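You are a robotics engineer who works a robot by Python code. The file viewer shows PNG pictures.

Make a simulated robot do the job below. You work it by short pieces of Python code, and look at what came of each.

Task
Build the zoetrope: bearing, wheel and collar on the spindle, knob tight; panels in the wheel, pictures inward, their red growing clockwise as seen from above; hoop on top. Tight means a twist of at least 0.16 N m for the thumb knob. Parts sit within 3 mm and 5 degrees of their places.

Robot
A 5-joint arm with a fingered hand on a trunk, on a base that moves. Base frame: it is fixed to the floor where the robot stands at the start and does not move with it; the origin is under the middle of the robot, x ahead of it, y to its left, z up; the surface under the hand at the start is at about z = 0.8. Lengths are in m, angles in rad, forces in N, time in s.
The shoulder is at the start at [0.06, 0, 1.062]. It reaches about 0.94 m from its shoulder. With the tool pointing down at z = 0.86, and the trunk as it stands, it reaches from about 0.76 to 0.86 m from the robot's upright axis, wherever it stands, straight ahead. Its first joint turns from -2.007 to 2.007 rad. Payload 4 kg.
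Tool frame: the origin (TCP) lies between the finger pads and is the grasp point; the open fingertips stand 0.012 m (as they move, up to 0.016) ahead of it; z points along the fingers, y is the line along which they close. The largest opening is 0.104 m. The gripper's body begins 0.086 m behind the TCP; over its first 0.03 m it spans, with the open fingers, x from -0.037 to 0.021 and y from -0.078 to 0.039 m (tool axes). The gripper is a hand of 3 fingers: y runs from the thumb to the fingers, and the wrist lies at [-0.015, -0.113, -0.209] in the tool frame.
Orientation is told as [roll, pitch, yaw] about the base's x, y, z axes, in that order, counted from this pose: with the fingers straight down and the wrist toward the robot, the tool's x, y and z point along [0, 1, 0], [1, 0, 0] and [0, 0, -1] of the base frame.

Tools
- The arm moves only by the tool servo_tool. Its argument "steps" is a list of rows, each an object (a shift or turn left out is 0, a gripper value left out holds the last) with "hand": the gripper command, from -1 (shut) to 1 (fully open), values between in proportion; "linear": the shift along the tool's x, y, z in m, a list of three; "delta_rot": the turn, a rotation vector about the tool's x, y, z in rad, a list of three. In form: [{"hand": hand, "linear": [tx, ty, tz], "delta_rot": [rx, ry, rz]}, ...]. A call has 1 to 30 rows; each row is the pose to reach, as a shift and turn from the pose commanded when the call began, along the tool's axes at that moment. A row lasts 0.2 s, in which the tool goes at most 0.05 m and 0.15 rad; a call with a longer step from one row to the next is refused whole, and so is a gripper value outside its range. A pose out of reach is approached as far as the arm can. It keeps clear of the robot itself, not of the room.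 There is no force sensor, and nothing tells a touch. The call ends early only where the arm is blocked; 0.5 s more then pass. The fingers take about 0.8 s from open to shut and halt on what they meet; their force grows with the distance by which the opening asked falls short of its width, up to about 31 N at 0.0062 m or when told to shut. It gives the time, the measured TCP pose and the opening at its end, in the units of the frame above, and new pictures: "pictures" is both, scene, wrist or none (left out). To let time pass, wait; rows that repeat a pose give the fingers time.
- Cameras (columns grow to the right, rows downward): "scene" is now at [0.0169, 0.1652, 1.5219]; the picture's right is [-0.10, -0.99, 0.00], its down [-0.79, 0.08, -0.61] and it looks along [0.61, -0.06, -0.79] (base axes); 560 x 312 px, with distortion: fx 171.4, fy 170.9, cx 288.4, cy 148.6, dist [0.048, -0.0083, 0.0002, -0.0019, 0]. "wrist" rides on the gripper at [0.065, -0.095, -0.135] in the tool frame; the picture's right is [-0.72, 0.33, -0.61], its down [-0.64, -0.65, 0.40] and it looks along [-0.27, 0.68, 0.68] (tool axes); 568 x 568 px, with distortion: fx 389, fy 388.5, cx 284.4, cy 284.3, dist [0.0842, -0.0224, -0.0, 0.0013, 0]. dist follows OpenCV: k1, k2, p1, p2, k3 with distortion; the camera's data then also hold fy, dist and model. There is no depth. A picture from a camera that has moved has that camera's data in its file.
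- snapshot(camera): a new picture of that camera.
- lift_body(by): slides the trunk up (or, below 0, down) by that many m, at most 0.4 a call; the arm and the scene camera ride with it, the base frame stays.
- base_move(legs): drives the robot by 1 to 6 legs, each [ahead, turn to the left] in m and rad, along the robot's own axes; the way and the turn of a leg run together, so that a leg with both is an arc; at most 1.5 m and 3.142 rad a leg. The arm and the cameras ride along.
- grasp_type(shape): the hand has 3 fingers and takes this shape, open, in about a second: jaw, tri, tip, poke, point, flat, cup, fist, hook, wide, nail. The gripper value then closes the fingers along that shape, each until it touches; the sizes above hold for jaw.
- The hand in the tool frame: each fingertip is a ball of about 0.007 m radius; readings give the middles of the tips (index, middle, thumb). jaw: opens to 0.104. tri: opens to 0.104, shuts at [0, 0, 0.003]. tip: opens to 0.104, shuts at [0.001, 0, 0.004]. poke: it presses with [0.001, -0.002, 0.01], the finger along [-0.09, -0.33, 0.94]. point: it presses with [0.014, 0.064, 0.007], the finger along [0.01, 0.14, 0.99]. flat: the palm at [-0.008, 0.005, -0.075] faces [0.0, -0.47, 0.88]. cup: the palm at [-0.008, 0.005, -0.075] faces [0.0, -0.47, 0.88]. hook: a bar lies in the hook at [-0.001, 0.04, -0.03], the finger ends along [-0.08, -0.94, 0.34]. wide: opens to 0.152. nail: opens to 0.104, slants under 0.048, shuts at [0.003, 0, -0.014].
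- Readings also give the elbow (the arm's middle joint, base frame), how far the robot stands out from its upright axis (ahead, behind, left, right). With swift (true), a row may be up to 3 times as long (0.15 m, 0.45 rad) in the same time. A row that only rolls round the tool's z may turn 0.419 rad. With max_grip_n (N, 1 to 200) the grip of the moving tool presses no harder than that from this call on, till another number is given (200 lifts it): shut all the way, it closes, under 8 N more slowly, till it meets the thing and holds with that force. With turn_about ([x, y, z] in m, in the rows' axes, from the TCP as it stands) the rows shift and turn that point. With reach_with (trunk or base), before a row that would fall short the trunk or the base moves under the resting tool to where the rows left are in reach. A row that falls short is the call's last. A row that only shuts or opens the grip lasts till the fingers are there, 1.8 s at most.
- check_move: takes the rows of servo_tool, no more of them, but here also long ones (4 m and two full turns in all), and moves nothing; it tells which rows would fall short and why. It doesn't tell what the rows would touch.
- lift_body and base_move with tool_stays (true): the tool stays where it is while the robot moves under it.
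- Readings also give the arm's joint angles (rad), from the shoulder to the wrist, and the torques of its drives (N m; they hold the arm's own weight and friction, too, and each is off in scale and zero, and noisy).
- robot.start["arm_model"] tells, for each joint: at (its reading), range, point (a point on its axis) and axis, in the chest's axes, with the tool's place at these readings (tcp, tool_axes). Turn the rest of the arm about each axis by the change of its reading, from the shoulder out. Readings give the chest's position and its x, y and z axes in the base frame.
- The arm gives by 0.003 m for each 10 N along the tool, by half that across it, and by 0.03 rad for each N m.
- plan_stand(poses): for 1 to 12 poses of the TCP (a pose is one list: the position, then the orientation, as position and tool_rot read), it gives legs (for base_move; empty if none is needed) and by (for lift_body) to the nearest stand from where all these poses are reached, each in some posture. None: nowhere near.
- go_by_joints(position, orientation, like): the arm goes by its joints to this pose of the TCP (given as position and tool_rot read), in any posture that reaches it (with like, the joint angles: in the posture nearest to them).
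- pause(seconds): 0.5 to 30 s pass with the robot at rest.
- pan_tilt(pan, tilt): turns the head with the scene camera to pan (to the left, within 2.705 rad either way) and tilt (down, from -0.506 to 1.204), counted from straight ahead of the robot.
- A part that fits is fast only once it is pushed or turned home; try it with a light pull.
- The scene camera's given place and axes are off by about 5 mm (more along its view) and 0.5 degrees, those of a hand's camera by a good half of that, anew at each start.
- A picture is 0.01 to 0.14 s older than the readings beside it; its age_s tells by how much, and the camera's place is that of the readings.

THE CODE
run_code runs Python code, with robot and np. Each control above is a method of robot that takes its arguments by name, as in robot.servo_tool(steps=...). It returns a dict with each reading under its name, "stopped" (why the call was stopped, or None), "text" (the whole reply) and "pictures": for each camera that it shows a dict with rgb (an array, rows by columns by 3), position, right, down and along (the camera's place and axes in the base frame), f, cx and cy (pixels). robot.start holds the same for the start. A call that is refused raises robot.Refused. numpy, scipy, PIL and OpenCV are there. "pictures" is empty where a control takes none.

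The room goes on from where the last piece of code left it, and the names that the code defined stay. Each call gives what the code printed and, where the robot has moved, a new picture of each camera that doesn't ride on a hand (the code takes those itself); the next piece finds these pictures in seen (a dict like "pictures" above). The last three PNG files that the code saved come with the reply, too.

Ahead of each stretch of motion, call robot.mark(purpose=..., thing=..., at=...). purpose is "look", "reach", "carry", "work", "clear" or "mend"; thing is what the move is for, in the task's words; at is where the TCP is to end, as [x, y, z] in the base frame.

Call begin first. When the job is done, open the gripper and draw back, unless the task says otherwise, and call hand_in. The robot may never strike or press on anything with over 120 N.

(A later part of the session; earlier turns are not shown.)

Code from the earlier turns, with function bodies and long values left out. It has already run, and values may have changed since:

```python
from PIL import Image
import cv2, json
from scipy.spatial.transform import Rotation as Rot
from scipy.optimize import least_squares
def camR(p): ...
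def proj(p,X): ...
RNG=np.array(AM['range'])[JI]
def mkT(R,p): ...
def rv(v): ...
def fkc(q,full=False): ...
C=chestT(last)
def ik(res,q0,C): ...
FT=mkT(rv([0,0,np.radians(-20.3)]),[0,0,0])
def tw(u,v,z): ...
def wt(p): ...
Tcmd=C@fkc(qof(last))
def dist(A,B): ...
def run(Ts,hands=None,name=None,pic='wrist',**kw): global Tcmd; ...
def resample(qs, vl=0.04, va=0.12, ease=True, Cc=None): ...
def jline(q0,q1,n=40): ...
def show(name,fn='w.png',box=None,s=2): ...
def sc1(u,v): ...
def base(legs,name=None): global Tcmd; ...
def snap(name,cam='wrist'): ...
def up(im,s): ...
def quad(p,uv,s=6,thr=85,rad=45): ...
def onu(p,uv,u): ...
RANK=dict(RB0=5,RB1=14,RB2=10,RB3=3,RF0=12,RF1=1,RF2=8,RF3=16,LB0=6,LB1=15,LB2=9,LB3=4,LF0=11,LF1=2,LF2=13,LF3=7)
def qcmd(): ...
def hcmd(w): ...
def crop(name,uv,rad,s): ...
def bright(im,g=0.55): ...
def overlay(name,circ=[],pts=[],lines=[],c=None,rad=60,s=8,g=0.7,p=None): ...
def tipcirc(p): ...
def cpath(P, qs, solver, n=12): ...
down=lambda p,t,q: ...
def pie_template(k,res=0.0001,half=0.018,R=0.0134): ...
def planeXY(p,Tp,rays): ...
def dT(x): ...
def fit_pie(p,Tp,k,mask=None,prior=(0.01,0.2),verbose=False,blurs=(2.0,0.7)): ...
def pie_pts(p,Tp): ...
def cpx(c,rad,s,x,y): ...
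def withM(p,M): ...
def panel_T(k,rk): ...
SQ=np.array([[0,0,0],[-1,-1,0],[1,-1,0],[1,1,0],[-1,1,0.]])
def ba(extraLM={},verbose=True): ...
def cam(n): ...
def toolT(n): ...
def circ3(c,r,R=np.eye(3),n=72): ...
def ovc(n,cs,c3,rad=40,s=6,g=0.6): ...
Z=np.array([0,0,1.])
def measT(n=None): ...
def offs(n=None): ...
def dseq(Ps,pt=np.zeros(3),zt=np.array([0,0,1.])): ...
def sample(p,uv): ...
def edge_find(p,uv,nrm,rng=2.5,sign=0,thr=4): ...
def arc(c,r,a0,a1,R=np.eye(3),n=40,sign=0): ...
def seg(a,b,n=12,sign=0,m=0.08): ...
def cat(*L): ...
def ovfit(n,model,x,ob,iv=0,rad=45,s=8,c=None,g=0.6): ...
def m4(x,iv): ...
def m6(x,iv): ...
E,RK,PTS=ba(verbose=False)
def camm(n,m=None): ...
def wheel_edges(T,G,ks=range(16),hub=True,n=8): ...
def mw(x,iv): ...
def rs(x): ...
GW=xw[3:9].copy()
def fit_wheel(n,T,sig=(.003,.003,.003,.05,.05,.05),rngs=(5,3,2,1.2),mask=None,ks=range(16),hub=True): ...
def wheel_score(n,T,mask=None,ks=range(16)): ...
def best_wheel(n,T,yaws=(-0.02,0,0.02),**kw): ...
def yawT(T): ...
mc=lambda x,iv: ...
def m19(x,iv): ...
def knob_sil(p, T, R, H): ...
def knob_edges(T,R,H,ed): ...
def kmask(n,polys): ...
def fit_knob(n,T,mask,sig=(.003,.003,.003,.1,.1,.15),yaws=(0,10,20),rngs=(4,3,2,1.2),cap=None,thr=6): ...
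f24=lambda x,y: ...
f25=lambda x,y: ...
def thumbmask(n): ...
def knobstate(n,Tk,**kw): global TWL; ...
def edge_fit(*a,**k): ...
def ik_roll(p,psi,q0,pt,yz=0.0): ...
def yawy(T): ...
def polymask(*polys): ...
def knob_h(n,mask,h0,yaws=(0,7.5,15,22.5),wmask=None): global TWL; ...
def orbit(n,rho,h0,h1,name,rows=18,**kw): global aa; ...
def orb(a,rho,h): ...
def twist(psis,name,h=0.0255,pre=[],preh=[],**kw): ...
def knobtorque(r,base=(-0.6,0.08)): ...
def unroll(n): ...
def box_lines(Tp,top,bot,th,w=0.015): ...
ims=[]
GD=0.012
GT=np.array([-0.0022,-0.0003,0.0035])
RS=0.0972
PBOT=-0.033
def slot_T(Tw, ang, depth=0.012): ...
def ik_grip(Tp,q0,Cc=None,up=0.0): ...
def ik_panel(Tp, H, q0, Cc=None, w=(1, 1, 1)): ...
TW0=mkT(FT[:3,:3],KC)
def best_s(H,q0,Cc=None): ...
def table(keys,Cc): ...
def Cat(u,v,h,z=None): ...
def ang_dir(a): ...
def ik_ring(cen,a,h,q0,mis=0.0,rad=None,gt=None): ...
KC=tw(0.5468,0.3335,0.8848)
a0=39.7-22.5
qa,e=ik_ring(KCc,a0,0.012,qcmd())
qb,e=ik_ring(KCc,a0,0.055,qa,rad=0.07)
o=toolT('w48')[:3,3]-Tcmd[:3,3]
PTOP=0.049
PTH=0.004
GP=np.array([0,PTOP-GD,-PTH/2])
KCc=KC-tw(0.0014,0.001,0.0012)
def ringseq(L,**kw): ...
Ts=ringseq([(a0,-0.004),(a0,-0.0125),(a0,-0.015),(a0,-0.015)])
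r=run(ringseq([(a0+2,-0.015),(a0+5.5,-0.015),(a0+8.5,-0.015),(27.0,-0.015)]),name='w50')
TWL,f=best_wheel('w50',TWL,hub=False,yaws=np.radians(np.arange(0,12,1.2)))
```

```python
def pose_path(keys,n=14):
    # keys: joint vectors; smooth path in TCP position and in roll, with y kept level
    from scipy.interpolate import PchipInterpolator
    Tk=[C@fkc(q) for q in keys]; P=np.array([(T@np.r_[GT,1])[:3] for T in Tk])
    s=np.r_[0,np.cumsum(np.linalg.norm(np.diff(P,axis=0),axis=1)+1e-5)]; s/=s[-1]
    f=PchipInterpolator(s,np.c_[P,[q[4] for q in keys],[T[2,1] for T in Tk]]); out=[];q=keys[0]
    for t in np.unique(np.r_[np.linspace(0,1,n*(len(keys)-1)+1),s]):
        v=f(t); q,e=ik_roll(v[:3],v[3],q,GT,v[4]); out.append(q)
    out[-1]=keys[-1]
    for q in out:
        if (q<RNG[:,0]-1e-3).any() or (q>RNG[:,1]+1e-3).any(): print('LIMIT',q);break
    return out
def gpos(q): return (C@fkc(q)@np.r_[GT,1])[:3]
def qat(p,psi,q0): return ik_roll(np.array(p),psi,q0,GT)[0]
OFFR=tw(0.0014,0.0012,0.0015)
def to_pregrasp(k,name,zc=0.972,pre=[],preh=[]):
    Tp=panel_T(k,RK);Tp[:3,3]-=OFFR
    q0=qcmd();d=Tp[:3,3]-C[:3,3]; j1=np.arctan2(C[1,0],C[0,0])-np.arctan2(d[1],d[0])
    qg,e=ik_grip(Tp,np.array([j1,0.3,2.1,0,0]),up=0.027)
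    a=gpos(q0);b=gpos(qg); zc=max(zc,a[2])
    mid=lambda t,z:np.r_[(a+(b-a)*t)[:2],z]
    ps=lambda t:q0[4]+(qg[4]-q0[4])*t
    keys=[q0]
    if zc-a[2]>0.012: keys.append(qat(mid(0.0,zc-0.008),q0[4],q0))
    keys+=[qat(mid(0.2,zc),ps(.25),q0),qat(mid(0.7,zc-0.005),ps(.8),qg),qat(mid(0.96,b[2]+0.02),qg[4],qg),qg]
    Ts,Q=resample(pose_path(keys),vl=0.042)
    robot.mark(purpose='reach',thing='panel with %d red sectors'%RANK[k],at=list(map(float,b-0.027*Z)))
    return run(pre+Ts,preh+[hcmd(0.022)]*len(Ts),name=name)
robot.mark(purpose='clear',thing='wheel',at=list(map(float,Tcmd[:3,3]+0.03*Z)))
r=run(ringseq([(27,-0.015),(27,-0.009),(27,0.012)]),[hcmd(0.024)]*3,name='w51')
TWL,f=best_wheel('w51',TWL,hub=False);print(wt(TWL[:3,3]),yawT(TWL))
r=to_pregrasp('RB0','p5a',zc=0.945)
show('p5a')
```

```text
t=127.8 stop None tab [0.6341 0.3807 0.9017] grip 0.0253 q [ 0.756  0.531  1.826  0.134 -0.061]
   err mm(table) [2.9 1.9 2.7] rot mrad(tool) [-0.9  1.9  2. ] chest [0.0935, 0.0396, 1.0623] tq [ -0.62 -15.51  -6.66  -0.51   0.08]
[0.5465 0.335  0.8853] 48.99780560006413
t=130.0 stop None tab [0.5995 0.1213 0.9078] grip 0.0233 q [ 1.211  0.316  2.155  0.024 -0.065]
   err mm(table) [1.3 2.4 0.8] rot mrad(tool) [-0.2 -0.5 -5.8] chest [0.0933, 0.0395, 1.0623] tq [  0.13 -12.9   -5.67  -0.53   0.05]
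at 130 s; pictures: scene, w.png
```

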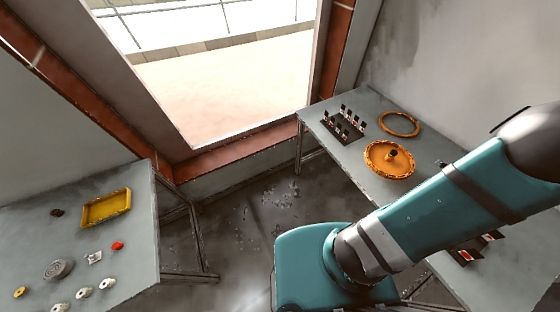

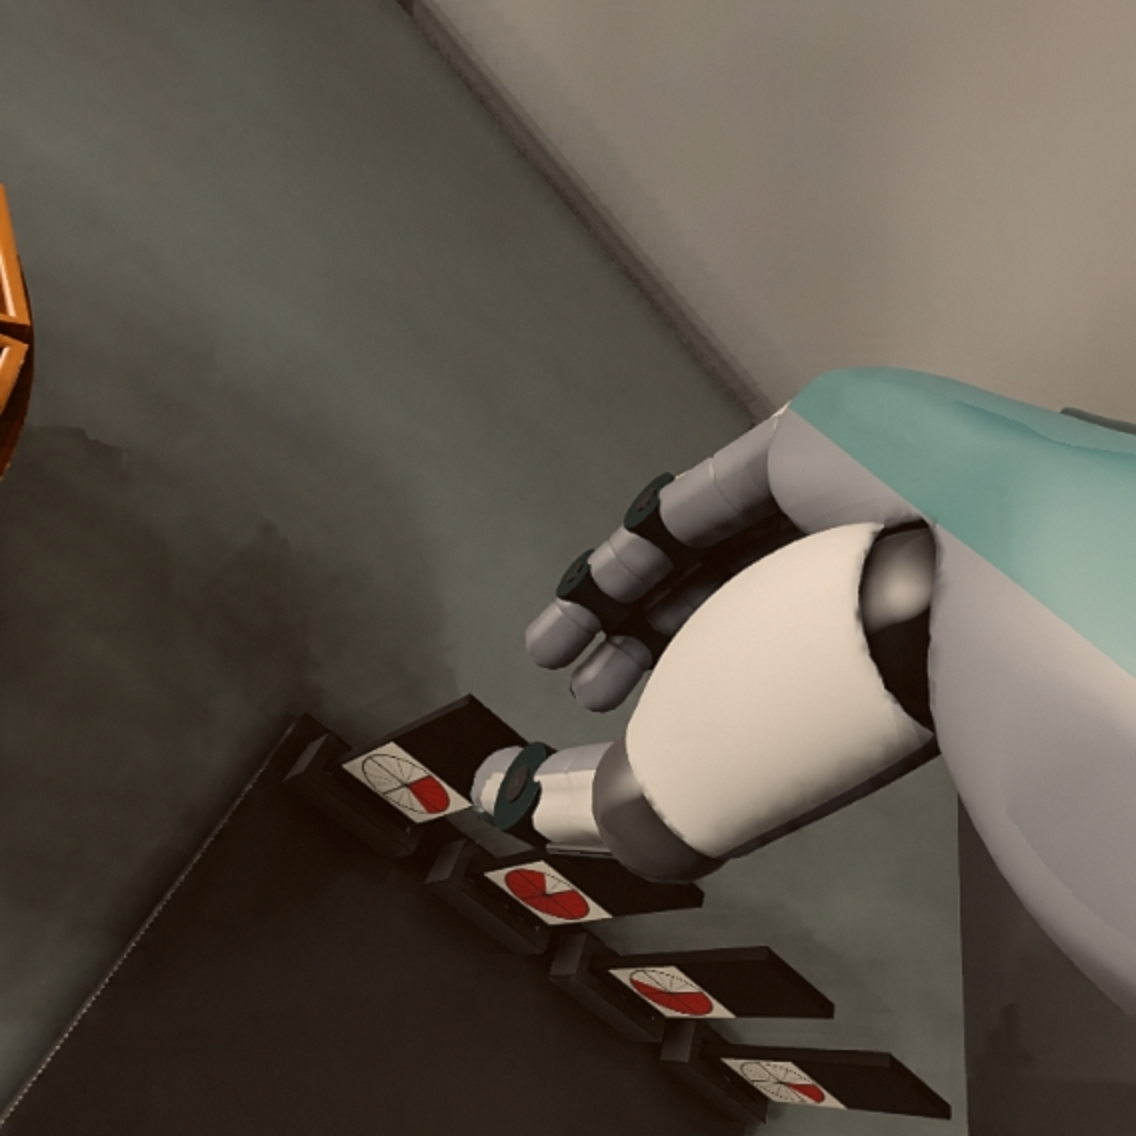

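```python
LEFT=set(RANK)
def handmask(n):
    p=cam(n);T=toolT(n);m=np.ones((568,568),np.uint8)
    cv2.fillPoly(m,[np.array([(568,195),(415,178),(388,200),(336,218),(312,235),(280,265),(262,295),(258,320),(265,340),(300,358),(308,372),(292,400),(300,440),(345,450),(372,440),(468,392),(486,452),(568,525)])],0)
    th=p['tips'][2]
    for d,rr in (((0,0,0),.0085),((0,-.003,-.008),.010),((0,-.006,-.016),.0125),((0,-.01,-.026),.0125),((0,-.014,-.036),.0135),((0,-.018,-.046),.0135)):
        X=(T@np.r_[th+d,1])[:3];uv=proj(p,X);cv2.circle(m,(int(uv[0]),int(uv[1])),int(389*rr/((X-p['position'])@p['along'])+2),0,-1)
    return m>0
def locate_rack(n,k):
    p=cam(n);m=handmask(n);ob=[]
    for j in sorted(LEFT):
        if j[0]!=k[0]: continue
        Tp=panel_T(j,RK); 
        if (Tp[:3,3]-p['position'])@p['along']<0.1: continue
        pts=pie_pts(p,Tp)
        if (pts<4).any() or (pts>563).any() or m[pts[:,1].astype(int),pts[:,0].astype(int)].sum()<4: continue
        if abs((Tp[:3,3]-p['position'])@Tp[:3,2])/np.linalg.norm(Tp[:3,3]-p['position'])<0.15: continue
        Tf,e=fit_pie(p,Tp,RANK[j],mask=m,prior=(0.003,0.01))
        if e<25: ob.append((j,proj(p,Tf[:3,3]),e))
    Tk=panel_T(k,RK);Ti=np.linalg.inv(Tk)
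    def res(x):
        G=Tk@dT(x)@Ti
        return np.r_[np.concatenate([(proj(p,(G@panel_T(j,RK))[:3,3])-uv)/0.3 for j,uv,e in ob]),x[:3]/[0.002,0.001,0.002],x[3:]/0.003]
    s=least_squares(res,np.zeros(6),x_scale=1e-3)
    print('rack fit',[(j,round(e)) for j,_,e in ob],'shift mm',np.round(s.x*1e3,1),'res',np.round(s.fun[:-6]*.3,1))
    return Tk@dT(s.x)
def pick(k,n,name,force=8,lift=0.05):
    Tp=locate_rack(n,k);T=toolT(n)
    o=(T@np.r_[GT,1])[:3]-(Tcmd@np.r_[GT,1])[:3]
    Tc=panel_T(k,RK);Tc[:3,3]=Tp[:3,3]-o;print('off',FT[:3,:3].T@(panel_T(k,RK)[:3,3]-Tc[:3,3]))
    q=qcmd();Ts=[]
    for u in (0.014,0.004,0,0,0): q,e=ik_grip(Tc,q,up=u);Ts.append(C@fkc(q))
    r=run(Ts,[hcmd(0.018)]*3+[-1,-1],name=name+'g',max_grip_n=force);print(r['fingertips'])
    return Tc,Tp
Tc5,Tp5=pick('RB0','p5a','p5')
def lift(Tc,name,hs=(0.003,0.010,0.022,0.04,0.06)):
    q=qcmd();Ts=[]
    for u in hs: q,e=ik_grip(Tc,q,up=u);Ts.append(C@fkc(q))
    r=run(Ts,name=name);print(r['fingertips'])
robot.mark(purpose='carry',thing='panel with 5 red sectors',at=list(map(float,KC+ang_dir(26.5)*RS+0.05*Z)))
lift(Tc5,'p5b');LEFT.discard('RB0')
Image.fromarray(np.hstack([bright(crop('p5g',(235,380),70,6),.55),bright(crop('p5b',(235,380),70,6),.55)])).save('a.png')
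```

```text
rack fit [('RB0', 15), ('RB1', 9), ('RB2', 11), ('RB3', 14)] shift mm [-0.6  0.2 -0.1 -0.   0.4  0.8] res [ 0.   0.  -0.  -0.1  0.1  0.1 -0.1 -0. ]
off [0.0009 0.0019 0.0013]
t=132.1 stop None tab [0.5994 0.1201 0.882 ] grip 0.0002 q [ 1.213  0.379  2.162 -0.047 -0.068]
   err mm(table) [0.6 1.8 1.8] rot mrad(tool) [-0.2 -2.  -5.8] chest [0.0934, 0.0395, 1.0623] tq [ -0.55 -12.74  -5.64  -0.64   0.07]
[[0.0064, 0.007, 0.0043], [-0.0108, 0.0066, 0.0044], [-0.0007, -0.0081, 0.0028]]
t=134.1 stop None tab [0.6002 0.1189 0.9411] grip 0.0001 q [ 1.213  0.248  2.133  0.115 -0.066]
   err mm(table) [1.5 0.6 0.9] rot mrad(tool) [-0.2 -1.8 -5.8] chest [0.0934, 0.0395, 1.0623] tq [ -0.46 -11.5   -5.99  -0.65   0.12]
[[0.0057, 0.0065, 0.0044], [-0.0108, 0.0066, 0.0044], [-0.0007, -0.0081, 0.0028]]
at 134 s; pictures: scene, a.png
```

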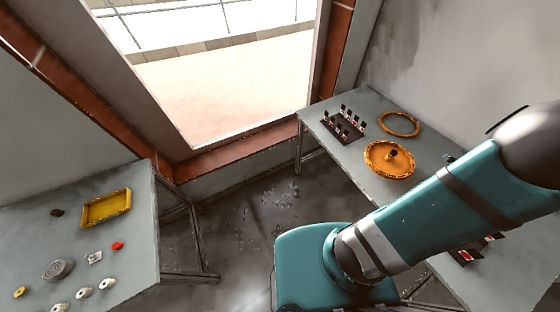

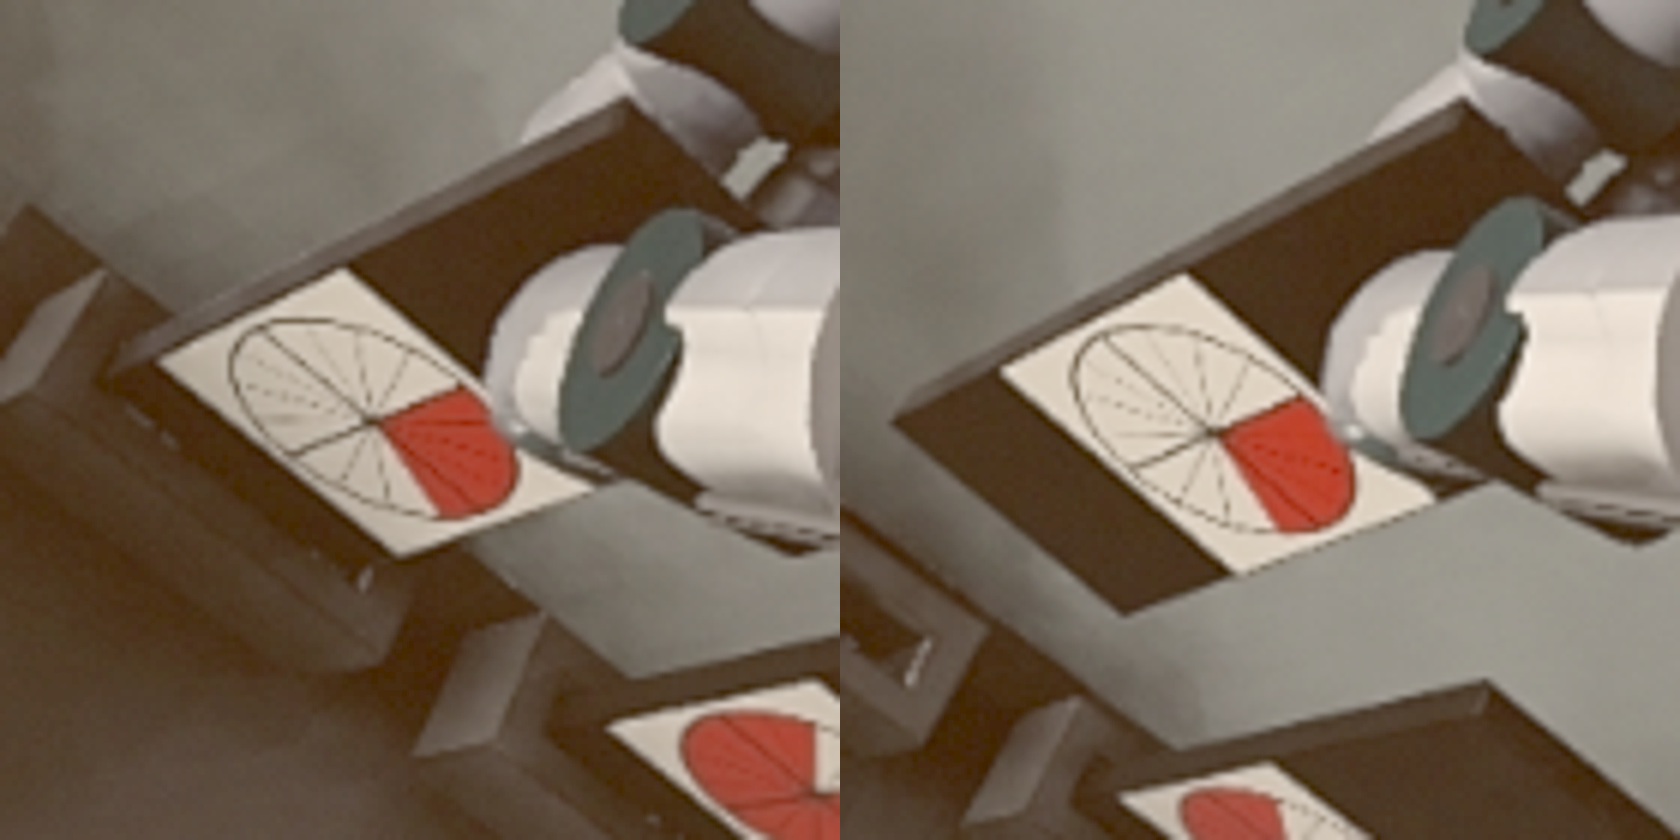

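```python
def panel_edges(Tp,pc,bot=None,top=None,th=None,w=0.015):
    bot=PBOT if bot is None else bot; top=PTOP if top is None else top; th=PTH if th is None else th
    V=lambda a,b,c:(Tp@[a,b,c,1])[:3]; c=(np.linalg.inv(Tp)@np.r_[pc,1])[:3]
    zl=-th if c[0]<-w else 0; zr=-th if c[0]>w else 0
    return cat(seg(V(-w,top,zl),V(-w,0.016 if zl==0 else bot,zl),22),seg(V(w,0.016,zr),V(w,top,zr),12),seg(V(w,top,-th),V(-w,top,-th),12),seg(V(-w,bot,0),V(w,bot,0),14,m=0.05),seg(V(w,bot,zr),V(w,-0.016,zr),8))
def fit_held(n,k,H0,dims=False,ypr=0.0006,wide=False,show_=True):
    p=camm(n,handmask(n)|False);T=toolT(n);m=p['mask'].copy()
    cv2.fillPoly(mm:=m.astype(np.uint8),[np.array([(262,295),(258,320),(265,340),(285,352),(295,335),(280,315)])],1);p['mask']=mm>0
    Tp,e=fit_pie(p,T@H0,RANK[k],mask=m,prior=(0.004,0.08),blurs=(3.5,2.0,0.7) if wide else (2.0,0.7))
    pts=pie_pts(p,Tp);H1=np.linalg.inv(T)@Tp
    sig=np.array([.002]*3+[.05]*3+[.003,.002]);x=np.zeros(8);Tp0=Tp.copy()
    for rng in (3,2,1.2):
        mod=lambda x:panel_edges(Tp0@dT(x[:6]),p['position'],PBOT+x[6]*dims,PTOP+x[7]*dims)
        P,Tg,sg=mod(x);uv=proj(p,P);t=proj(p,P+1e-4*Tg)-uv;t/=np.linalg.norm(t,axis=1)[:,None];nn=np.c_[t[:,1],-t[:,0]]
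        ed,ok,gm=edge_find(p,uv,nn,rng,0,8);ok&=p['mask'][np.clip(uv[:,1].round().astype(int),0,567),np.clip(uv[:,0].round().astype(int),0,567)]
        def res(y):
            x=y*sig;Tn=Tp0@dT(x[:6]);g=(np.linalg.inv(T)@Tn@np.r_[GP,1])[:3]
            return np.r_[((proj(p,mod(x)[0])-ed)*nn).sum(1)[ok]/0.5,((pie_pts(p,Tn)-pts)/np.array([.08,.25,.25,.25,.25])[:,None]).ravel(),(g[1]-GT[1])/ypr,y*0.5]
        s=least_squares(res,x/sig,loss='cauchy',f_scale=2);x=s.x*sig
    Tp=Tp0@dT(x[:6]);H=np.linalg.inv(T)@Tp
    f=s.fun[:ok.sum()]*.5
    rel=lambda H:np.round(np.degrees(Rot.from_matrix(np.array([[-1,0,0],[0,0,-1],[0,-1,0.]]).T@H[:3,:3]).as_rotvec()),1)
    print('held',k,'pie e %.0f'%e,'edges',ok.sum(),'med %.2f'%np.median(np.abs(f)),'grip pt',np.round((H@np.r_[GP,1])[:3]*1e3,1),'rot',rel(H),'(pie only',np.round((H1@np.r_[GP,1])[:3]*1e3,1),rel(H1),')',x[6:] if dims else '')
    im=overlay(n,circ=[(a,0.15) for a in proj(p,mod(x)[0])],pts=list(ed[ok]),lines=[pie_pts(p,Tp)[[1,2,3,4,1]]],c=proj(p,(Tp@[0,0,0,1])[:3]),rad=70,s=6,g=.55)
    return H,im
def H_nom(Tc): 
    q,e=ik_grip(Tc,qcmd());return np.linalg.inv(C@fkc(q))@Tc
PBOT=-0.034
H5,im=fit_held('p5b','RB0',H_nom(Tc5),dims=True)
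H5g,im2=fit_held('p5g','RB0',H_nom(Tc5))
Image.fromarray(np.hstack([im,im2])).save('a.png')
```

```text
held RB0 pie e 15 edges 48 med 0.08 grip pt [-1.8  0.9  4.2] rot [-1.8 -2.7 -1.7] (pie only [-2.6  2.2  6.1] [-2.2 -2.7 -1.9] ) [-0.0011  0.0003]
held RB0 pie e 16 edges 25 med 0.17 grip pt [-1.6  0.9  3.3] rot [-1.1 -0.7 -2.7] (pie only [-2.2  1.6  4.6] [-1.1 -0.5 -2.9] )
at 134 s; pictures: a.png
```

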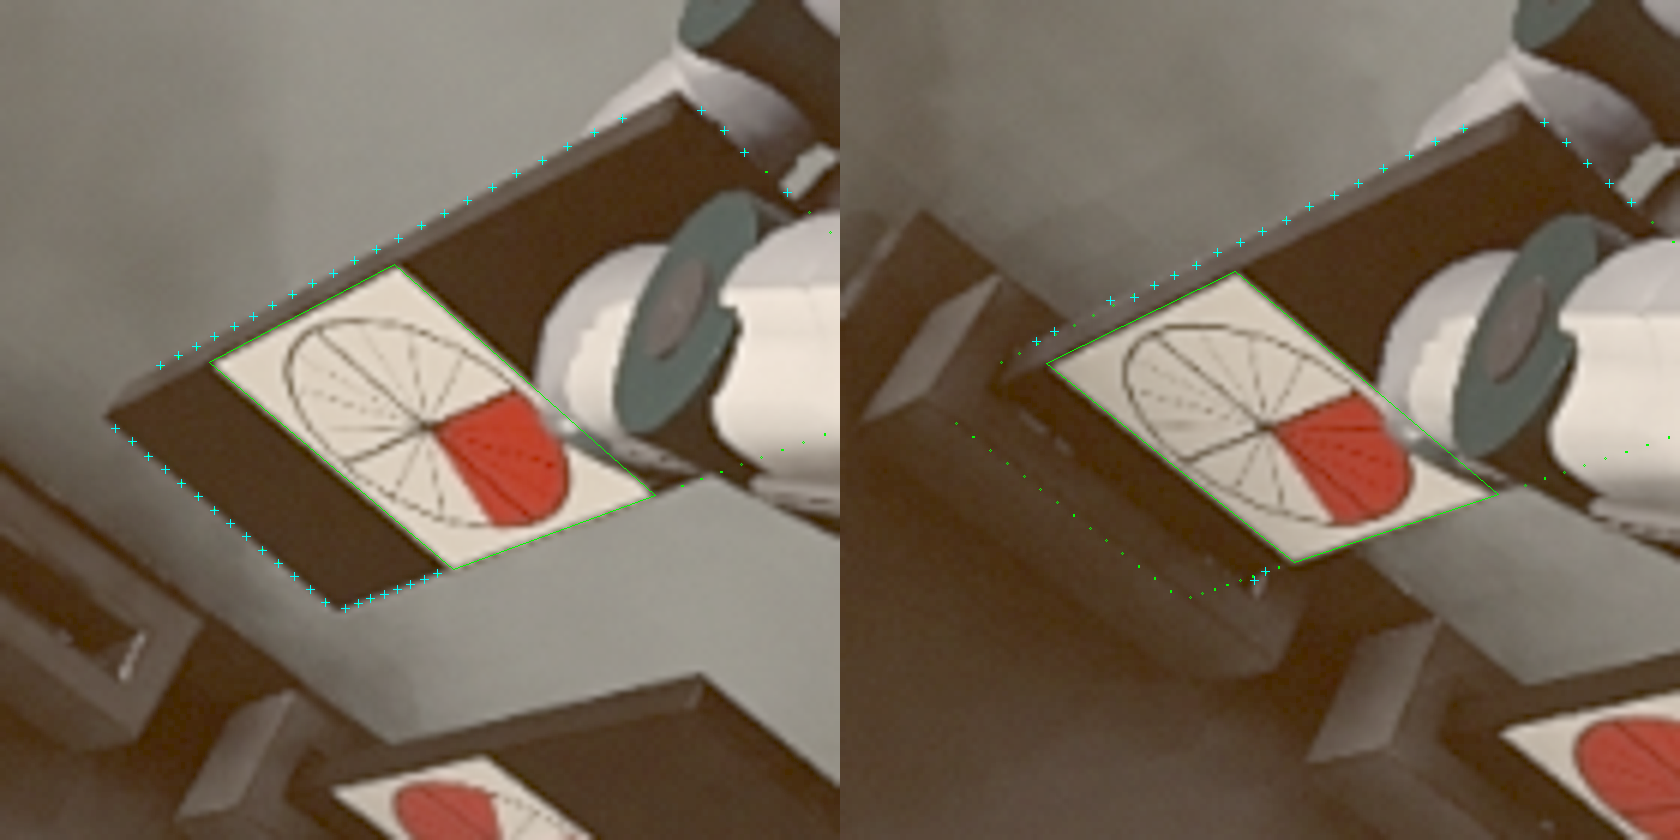

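```python
PBOT=-0.035;GT=np.array([-0.002,0.0007,0.0035])
def pie_pts(p,Tp,s=0.015): return proj(p,(SQ*s)@Tp[:3,:3].T+Tp[:3,3])
import inspect
_pp=pie_pts
def fit_held(n,k,H0,ypr=0.0006,wide=False):
    p=camm(n,handmask(n)|False);T=toolT(n);m=p['mask'].copy()
    mm=m.astype(np.uint8);cv2.fillPoly(mm,[np.array([(262,295),(258,320),(265,340),(285,352),(295,335),(280,315)])],1);p['mask']=mm>0
    Tp,e=fit_pie(p,T@H0,RANK[k],mask=m,prior=(0.004,0.08),blurs=(3.5,2.0,0.7) if wide else (2.0,0.7))
    pts=pie_pts(p,Tp);H1=np.linalg.inv(T)@Tp
    sig=np.array([.002]*3+[.05]*3);x=np.zeros(6);Tp0=Tp.copy();Tp0[:3,3]=p['position']+(Tp[:3,3]-p['position'])*0.991
    for rng in (3,2,1.2):
        mod=lambda x:panel_edges(Tp0@dT(x),p['position'])
        P,Tg,sg=mod(x);uv=proj(p,P);t=proj(p,P+1e-4*Tg)-uv;t/=np.linalg.norm(t,axis=1)[:,None];nn=np.c_[t[:,1],-t[:,0]]
        ed,ok,gm=edge_find(p,uv,nn,rng,0,8);ok&=p['mask'][np.clip(uv[:,1].round().astype(int),0,567),np.clip(uv[:,0].round().astype(int),0,567)]
        def res(y):
            x=y*sig;Tn=Tp0@dT(x);g=(np.linalg.inv(T)@Tn@np.r_[GP,1])[:3]
            return np.r_[((proj(p,mod(x)[0])-ed)*nn).sum(1)[ok]/0.5,((pie_pts(p,Tn,0.01487)-pts)/np.array([.08,.25,.25,.25,.25])[:,None]).ravel(),(g[1]-GT[1])/ypr,y*0.5]
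        s=least_squares(res,x/sig,loss='cauchy',f_scale=2);x=s.x*sig
    Tp=Tp0@dT(x);H=np.linalg.inv(T)@Tp
    f=s.fun[:ok.sum()]*.5
    rel=lambda H:np.round(np.degrees(Rot.from_matrix(np.array([[-1,0,0],[0,0,-1],[0,-1,0.]]).T@H[:3,:3]).as_rotvec()),1)
    print('held',k,'pie e %.0f'%e,'edges',ok.sum(),'med %.2f'%np.median(np.abs(f)),'grip pt',np.round((H@np.r_[GP,1])[:3]*1e3,1),'rot',rel(H),'bottom',np.round((H@[0,PBOT,-PTH/2,1])[:3]*1e3,1))
    return H,dict(e=e,circ=[(a,0.15) for a in proj(p,mod(x)[0])],pts=list(ed[ok]),lines=[pie_pts(p,Tp)[[1,2,3,4,1]]])
DEPTH=0.0135
def slot_of(k,Tw,up=0.0):
    T=slot_T(Tw,(4-RANK[k])*np.pi/8,DEPTH);T[:3,3]+=up*Z;return T
INS=[]
def scene_mask(n,Tw,held=None):
    p=cam(n);m=handmask(n).astype(np.uint8)
    Ts_=[(slot_of(k,Tw),PBOT+DEPTH+0.001) for k in INS]+([] if held is None else [(held,max(PBOT,PBOT+(Tw[2,3]+GW[3])-(held@[0,PBOT,0,1])[2]))])
    for Tp,b in Ts_:
        V=np.array([[x,y,z,1] for x in(-.0165,.0165) for y in(b-0.0005,PTOP+.001) for z in(0.001,-PTH-.001)])@Tp.T
        c=(V[:,:3]-p['position'])@camR(p)
        if (c[:,2]<0.02).any() or (np.hypot(c[:,0],c[:,1])/c[:,2]).min()>1.3: continue
        c2=c[:,:2]/c[:,2:]; r2=np.minimum((c2**2).sum(1),1.5)[:,None]; uv=c2*(1+.0842*r2-.0224*r2*r2)*389+284.3
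        cv2.fillConvexPoly(m,cv2.convexHull(uv.round().astype(np.int32)),0)
    V=np.array([[0.016*np.cos(a),0.016*np.sin(a),h,1] for a in np.arange(12)*np.pi/6 for h in(-0.026,0.033)])@Tw.T
    c=(V[:,:3]-p['position'])@camR(p)
    if (c[:,2]>0.03).all() and (np.hypot(c[:,0],c[:,1])/c[:,2]).max()<1.3: cv2.fillConvexPoly(m,cv2.convexHull(proj(p,V[:,:3]).round().astype(np.int32)),0)
    return cv2.erode(m,np.ones((3,3),np.uint8))>0
def wheel_at(yaw): return mkT(FT[:3,:3]@rv([0,0,np.radians(yaw)]),KC)
def locate_wheel(n,yaw,held=None,span=3,step=0.75):
    out=[]
    for dy in np.arange(-span,span+.01,step):
        T0_=wheel_at(yaw+dy);m=scene_mask(n,T0_,held)
        T,f=fit_wheel(n,T0_,sig=(.0015,.0015,.0012,.004,.004,.03),rngs=(4,2.5,1.5,1.2),mask=m,hub=False)
        mod,x,ob=f;e,nn,ok=ob[0];d=np.abs(((proj(cam(n),mod(x,0)[0])-e)*nn).sum(1))[ok]
        out.append((np.exp(-(d/0.4)**2).sum(),len(d),T,f))
    b=max(out,key=lambda o:o[0]);yw=yaw+(yawT(b[2])-yaw+180)%360-180
    print('wheel yaw %.2f'%yw,'centre',wt(b[2][:3,3]),'tilt',np.round(FT[:3,:3].T@b[2][:3,2],4)[:2],'score %.0f/%d'%(b[0],b[1]),[int(o[0]) for o in out])
    return b[2],yw,b[3]
def relslot(k,Tw,Tp):
    S_=slot_of(k,Tw);D=np.linalg.inv(S_)@Tp;b=(D@[0,PBOT,-PTH/2,1])[:3]-[0,PBOT,-PTH/2];t=(D@[0,PTOP,-PTH/2,1])[:3]-[0,PTOP,-PTH/2]
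    print('panel rel seat: bottom (along, up, inward) mm',np.round(b*1e3,1),'top',np.round(t*1e3,1),'rot deg',np.round(np.degrees(Rot.from_matrix(D[:3,:3]).as_rotvec()),1))
    return b
def viewfit(n,info,fw,Tw,k,fn='a.png',rad=100,s=5):
    p=cam(n);mod,x,ob=fw;e,_,ok=ob[0];S_=slot_of(k,Tw)
    mouth=[(S_@[a,PBOT+DEPTH,b,1])[:3] for a,b in((-.0155,0),(.0155,0),(.0155,-PTH),(-.0155,-PTH),(-.0155,0))]
    Image.fromarray(overlay(n,circ=info['circ'],pts=list(e[ok])+info['pts'],lines=info['lines']+[proj(p,mouth)],c=(215,385),rad=rad,s=s,g=.65)).save(fn)
OFFW=tw(0.0016,0.0012,0.0016)
WT=(2.0,1.0,1.0)
def carry(k,H,name,hover=0.006,zc=None):
    q0=qcmd();Tw=wheel_at(WY);Tw[:3,3]-=OFFW
    S_=slot_of(k,Tw,DEPTH+hover);d=S_[:3,3]-C[:3,3]; j1=np.arctan2(C[1,0],C[0,0])-np.arctan2(d[1],d[0])
    qg,er,ep=ik_panel(S_,H,np.array([j1,0.4,1.8,0.2,q0[4]]),w=WT);print('planned rot err',np.round(er,1),'best s %.1f'%best_s(H,qg)[0],'slot at %.1f'%((WY+22.5*(4-RANK[k])+180)%360-180))
    a=gpos(q0);b=gpos(qg);L=GP[1]-PBOT
    zc=(0.955 if INS else 0.927)+L if zc is None else zc
    mid=lambda t,z:np.r_[(a+(b-a)*t)[:2],z]; ps=lambda t:q0[4]+(qg[4]-q0[4])*t
    keys=[q0,qat(mid(0.03,max(a[2]+0.02,0.90+L)),q0[4],q0),qat(mid(0.3,zc-0.005),ps(.3),q0),qat(mid(0.6,zc),ps(.7),qg),qat(mid(0.92,zc-0.002),qg[4],qg),qat(mid(1,zc-0.022),qg[4],qg),qg]
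    Ts,Q=resample(pose_path(keys),vl=0.04)
    robot.mark(purpose='carry',thing='panel with %d red sectors'%RANK[k],at=list(map(float,b-(DEPTH+hover)*Z)))
    run(Ts,name=name)
def look(k,H,name,**kw):
    global WY
    H,info=fit_held(name,k,H);Tp=toolT(name)@H
    Tw,WY,fw=locate_wheel(name,WY,Tp,**kw);b=relslot(k,Tw,Tp);viewfit(name,info,fw,Tw,k)
    return H,Tw,b
WY=49.0
H5,_=fit_held('p5b','RB0',H5)
carry('RB0',H5,'p5c')
H5,Tw5,b=look('RB0',H5,'p5c')
```

```text
held RB0 pie e 15 edges 48 med 0.07 grip pt [-1.7  0.7  3.7] rot [-1.8 -2.8 -1.8] bottom [ 0.6 -1.5 75.6]
planned rot err [-0.  -0.9  1.4] best s 23.0 slot at 26.5
t=136.6 stop None tab [0.6313 0.3796 0.9545] grip 0.0001 q [ 0.754  0.426  1.829  0.208 -0.091]
   err mm(table) [1.5 1.1 1.9] rot mrad(tool) [-2.6 -0.1  0.5] chest [0.0934, 0.0395, 1.0623] tq [ -0.83 -15.88  -6.82  -0.74   0.1 ]
held RB0 pie e 11 edges 35 med 0.09 grip pt [-1.6  0.5  3.2] rot [-2. -2. -3.] bottom [ 2.2 -1.9 75.1]
wheel yaw 48.95 centre [0.546  0.334  0.8865] tilt [0.0082 0.0085] score 74/100 [32, 39, 50, 72, 74, 74, 42, 39, 39]
panel rel seat: bottom (along, up, inward) mm [-0.5 20.3  0.4] top [-0.7 20.3  1.1] rot deg [ 0.5 -0.1  0.1]
at 137 s; pictures: scene, a.png
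```

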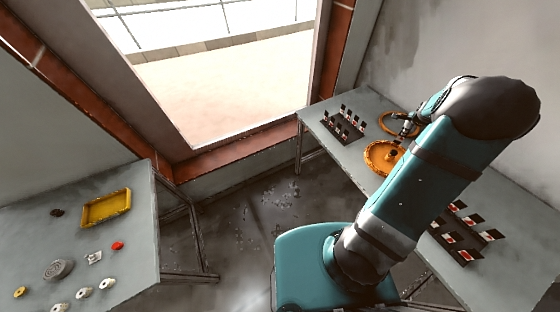

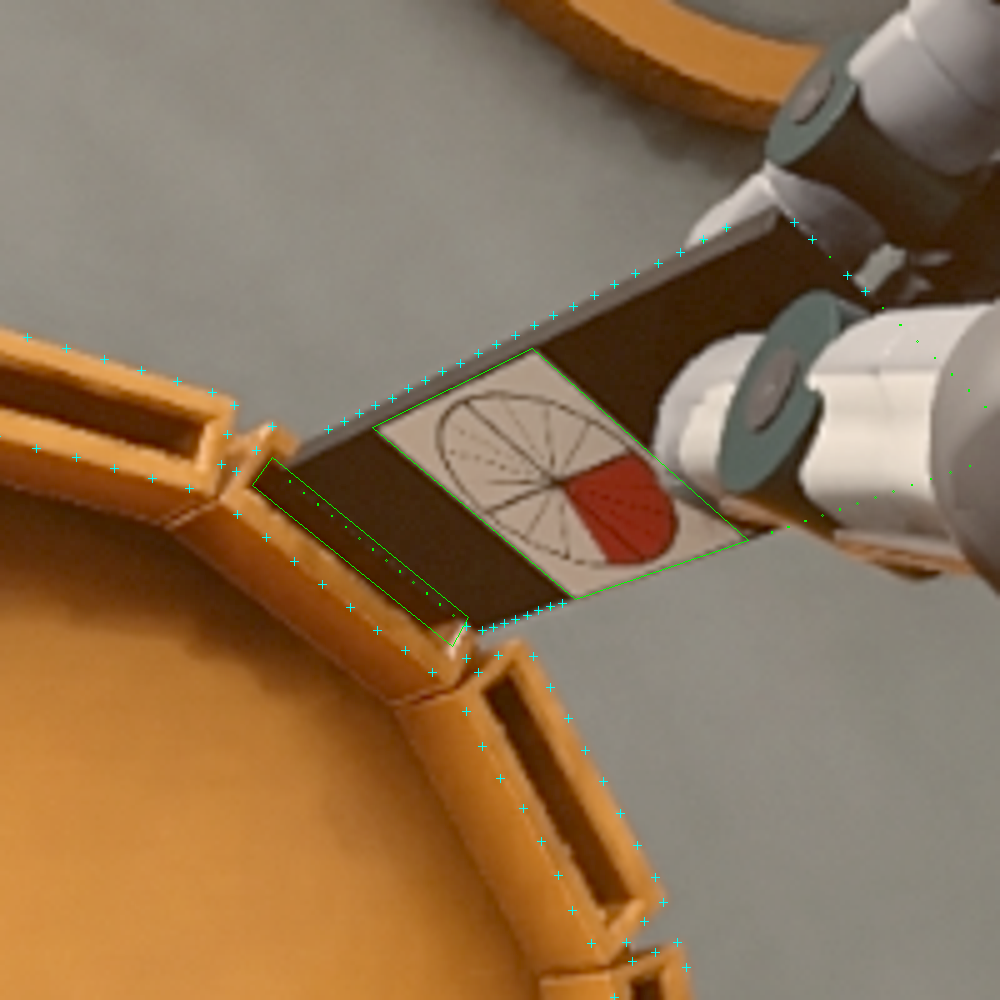

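```python
def insert(k,H,Tw,n,name,final=0.0,steps=(0.003,-0.002,-0.006,-0.010)):
    # command frame = picture frame shifted so that the held panel's bottom coincides
    bb=[0,PBOT,-PTH/2,1]
    o=(toolT(n)@H@bb)[:3]-(Tcmd@H@bb)[:3]
    Tv=wheel_at(WY);S0=slot_of(k,Tw);Sv=slot_of(k,Tv); Sv[:3,3]+=(S0@bb)[:3]-(Sv@bb)[:3]-o
    q=qcmd();Ts=[]
    for u in [DEPTH+s for s in steps]+[final]:
        S_=Sv.copy();S_[:3,3]+=u*Z;q,er,ep=ik_panel(S_,H,q,w=WT);Ts.append(C@fkc(q))
    print('rot err',np.round(er,1),'off',FT[:3,:3].T@o)
    run(Ts,name=name);return Sv
Sv5=insert('RB0',H5,Tw5,'p5c','p5d')
H5d,Tw5,b=look('RB0',H5,'p5d')
```

```text
rot err [-0.  -0.1  0.2] off [0.0013 0.0006 0.0026]
t=138.0 stop None tab [0.6312 0.3798 0.9328] grip 0.0001 q [ 0.754  0.461  1.843  0.159 -0.091]
   err mm(table) [1.2 1.8 0.5] rot mrad(tool) [ 1.9  0.2 -0.7] chest [0.0933, 0.0395, 1.0624] tq [ -0.71 -14.86  -6.62  -0.63   0.11]
held RB0 pie e 10 edges 27 med 0.07 grip pt [-1.6  0.4  3. ] rot [-1.6 -1.8 -2.7] bottom [ 1.8 -1.6 74.8]
wheel yaw 49.23 centre [0.547  0.3329 0.8855] tilt [0.0065 0.0078] score 77/101 [37, 45, 56, 77, 75, 75, 48, 47, 37]
panel rel seat: bottom (along, up, inward) mm [-0.1  0.6  0.1] top [-0.7  0.6  1.3] rot deg [ 0.9 -0.2  0.4]
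at 138 s; pictures: scene, a.png
```

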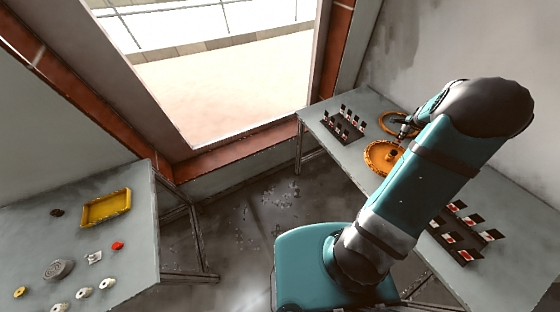

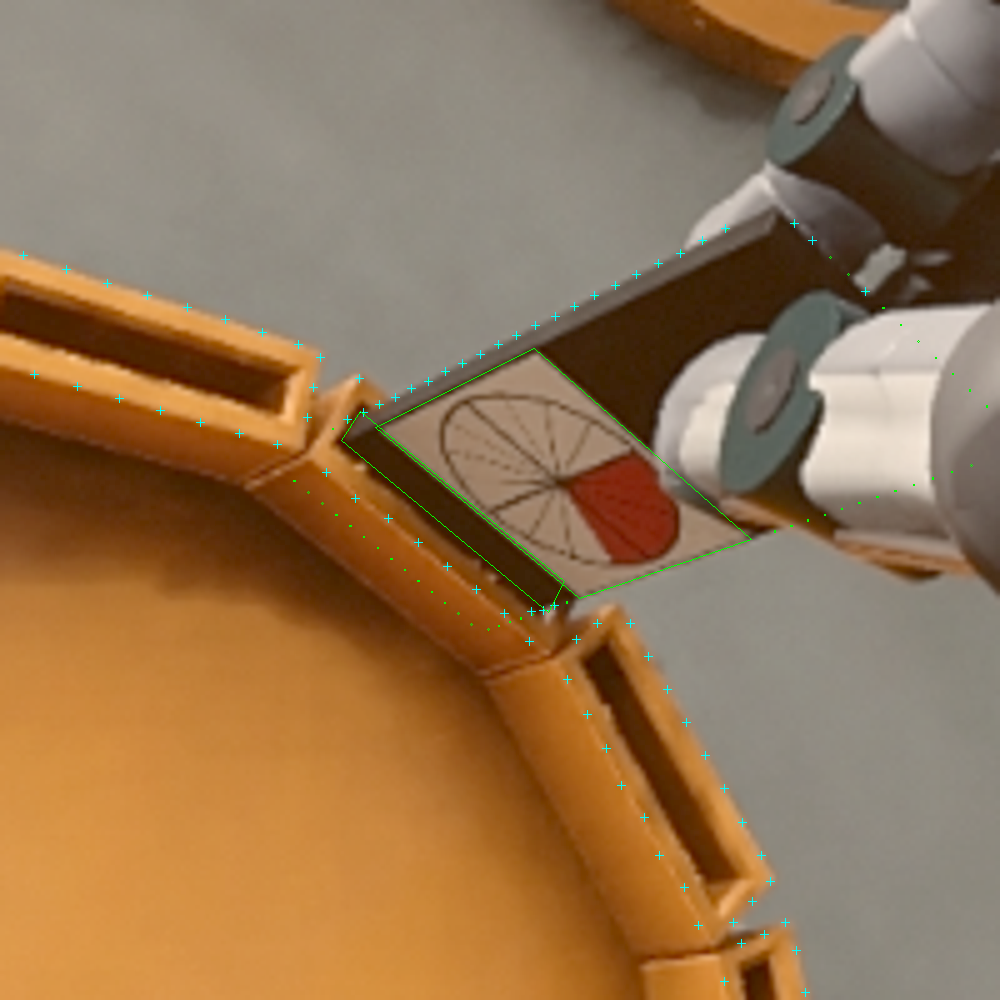

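```python
print('best s now %.1f'%best_s(H5d,qcmd())[0])
S_=Sv5.copy();S_[:3,3]-=0.002*Z;q,er,ep=ik_panel(S_,H5,qcmd(),w=WT)
r=run([C@fkc(q)],name='p5e');print(r['fingertips'])
H5e,Tw5,b=look('RB0',H5d,'p5e')
```

```text
best s now 25.7
t=138.4 stop None tab [0.6309 0.3776 0.9315] grip 0.0001 q [ 0.754  0.463  1.847  0.152 -0.091]
   err mm(table) [ 0.9 -0.4  1.2] rot mrad(tool) [ 0.9  0.2 -0.6] chest [0.0933, 0.0395, 1.0624] tq [ -0.46 -14.82  -5.95  -0.37   0.1 ]
[[0.0065, 0.0072, 0.0042], [-0.0108, 0.0066, 0.0044], [-0.0007, -0.0081, 0.0028]]
held RB0 pie e 10 edges 29 med 0.10 grip pt [-1.6  0.6  3.1] rot [-1.3 -1.4 -3.1] bottom [ 2.3 -1.  75. ]
wheel yaw 49.28 centre [0.5466 0.3337 0.8852] tilt [0.021  0.0191] score 74/101 [35, 38, 47, 73, 35, 73, 73, 42, 34]
panel rel seat: bottom (along, up, inward) mm [-0.1  0.6 -0.1] top [0.3 0.5 3.1] rot deg [ 2.2  0.1 -0.2]
at 138 s; pictures: scene, a.png
```

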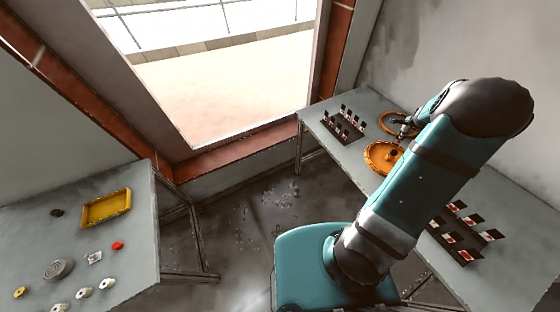

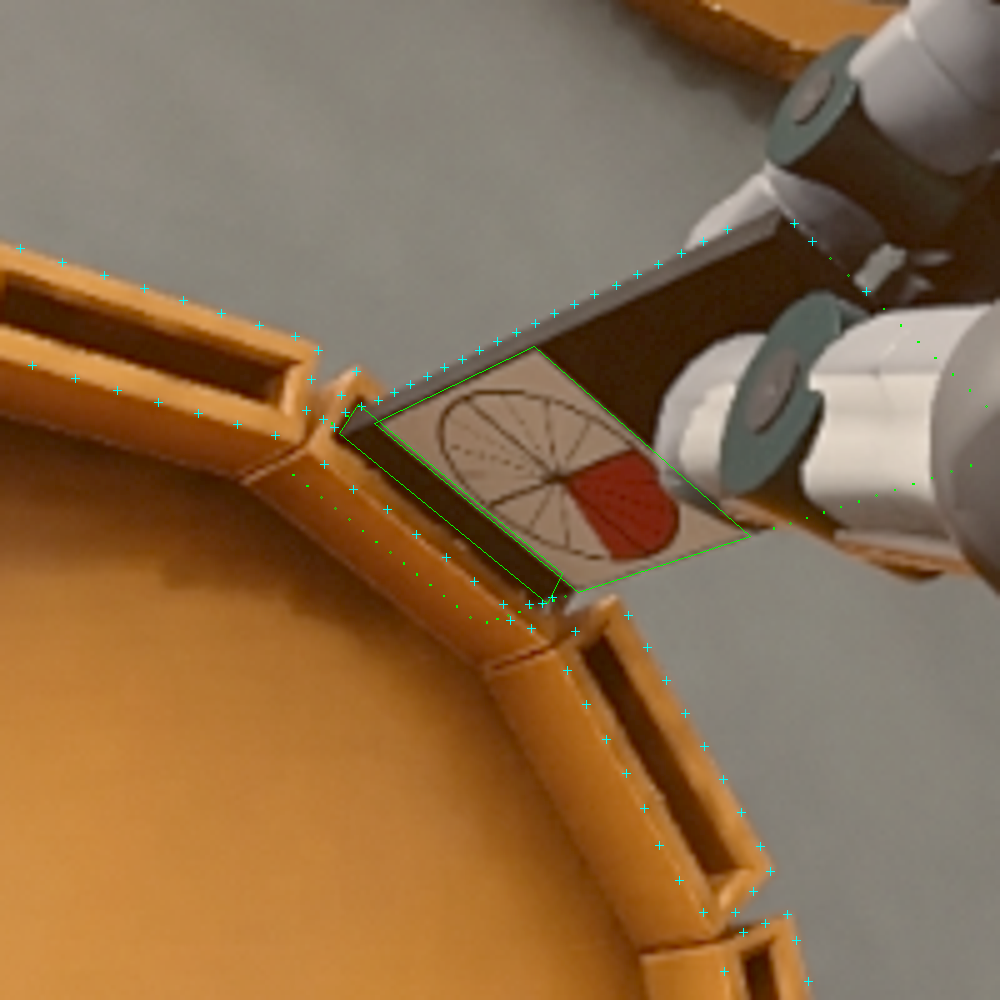

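```python
DEPTH=0.0129
def turn_rows(delta,dz=0.0,share=1.0,step=6.0,cen=None):
    cen=KC-OFFW if cen is None else cen
    g0=(Tcmd@np.r_[GT,1])[:3];y0=Tcmd[:3,1].copy();q=qcmd();Ts=[]
    n=max(2,int(np.ceil(abs(delta)/step))+1);w=np.ones(n);w[0]=0.5;w[-1]=0.4
    if n>4: w[-2]=0.8
    for t in np.cumsum(w)/w.sum():
        R=rv([0,0,np.radians(delta*t)]);g=cen+R@(g0-cen)+dz*t*Z;y=rv([0,0,np.radians(delta*t*share)])@y0
        q,e=ik(lambda T:np.r_[T[:3,3]+T[:3,:3]@GT-g,0.3*(T[:3,1]-y)],q,C);Ts.append(C@fkc(q))
        if e>5e-4: print('IK!',e)
    print('phi %.0f -> %.0f'%(np.degrees(np.arcsin(Tcmd[2,0])),np.degrees(np.arcsin(Ts[-1][2,0]))))
    return Ts
S_=Sv5.copy();S_[:3,3]+=0.0002*Z;q,er,ep=ik_panel(S_,H5,qcmd(),w=WT)
robot.mark(purpose='work',thing='wheel',at=list(map(float,KC+ang_dir(2.6)*RS+0.05*Z)))
r=run([C@fkc(q)],max_grip_n=2.5);print(r['fingertips'])
r=run(turn_rows(-24.0),name='p5f');print(r['fingertips'])
WY-=24
H5f,Tw5,b=look('RB0',np.linalg.inv(toolT('p5f'))@slot_of('RB0',wheel_at(WY)),'p5f')
```

```text
t=139.1 stop None tab [0.6304 0.3793 0.9337] grip 0.0001 q [ 0.754  0.459  1.845  0.157 -0.091]
   err mm(table) [0.4 1.3 1.2] rot mrad(tool) [ 1.9  0.3 -0.7] chest [0.0934, 0.0396, 1.0623] tq [ -0.64 -15.09  -6.25  -0.54   0.12]
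[[0.0065, 0.0072, 0.0042], [-0.0108, 0.0066, 0.0044], [-0.0007, -0.0081, 0.0028]]
phi -3 -> 12
t=140.6 stop None tab [0.6431 0.3402 0.9352] grip 0.0001 q [0.846 0.435 1.916 0.082 0.321]
   err mm(table) [1.9 1.5 2.2] rot mrad(tool) [-2.9 -0.3 -1.1] chest [0.0934, 0.0396, 1.0623] tq [ -0.09 -13.86  -6.26  -0.51   0.09]
[[0.0065, 0.0072, 0.0042], [-0.0108, 0.0066, 0.0044], [0.0007, -0.0084, 0.0022]]
held RB0 pie e 15 edges 28 med 0.47 grip pt [-4.4  2.7  6.4] rot [-2.7  1.2  6.5] bottom [-12.6  -0.6  77.9]
wheel yaw 28.16 centre [0.5461 0.3334 0.885 ] tilt [ 0.0136 -0.0021] score 84/106 [19, 29, 30, 31, 37, 47, 46, 83, 83]
panel rel seat: bottom (along, up, inward) mm [-0.4 -3.3 -1.6] top [ 7.3 -3.7 -1.1] rot deg [ 0.4  0.2 -5.2]
at 141 s; pictures: scene, a.png
```

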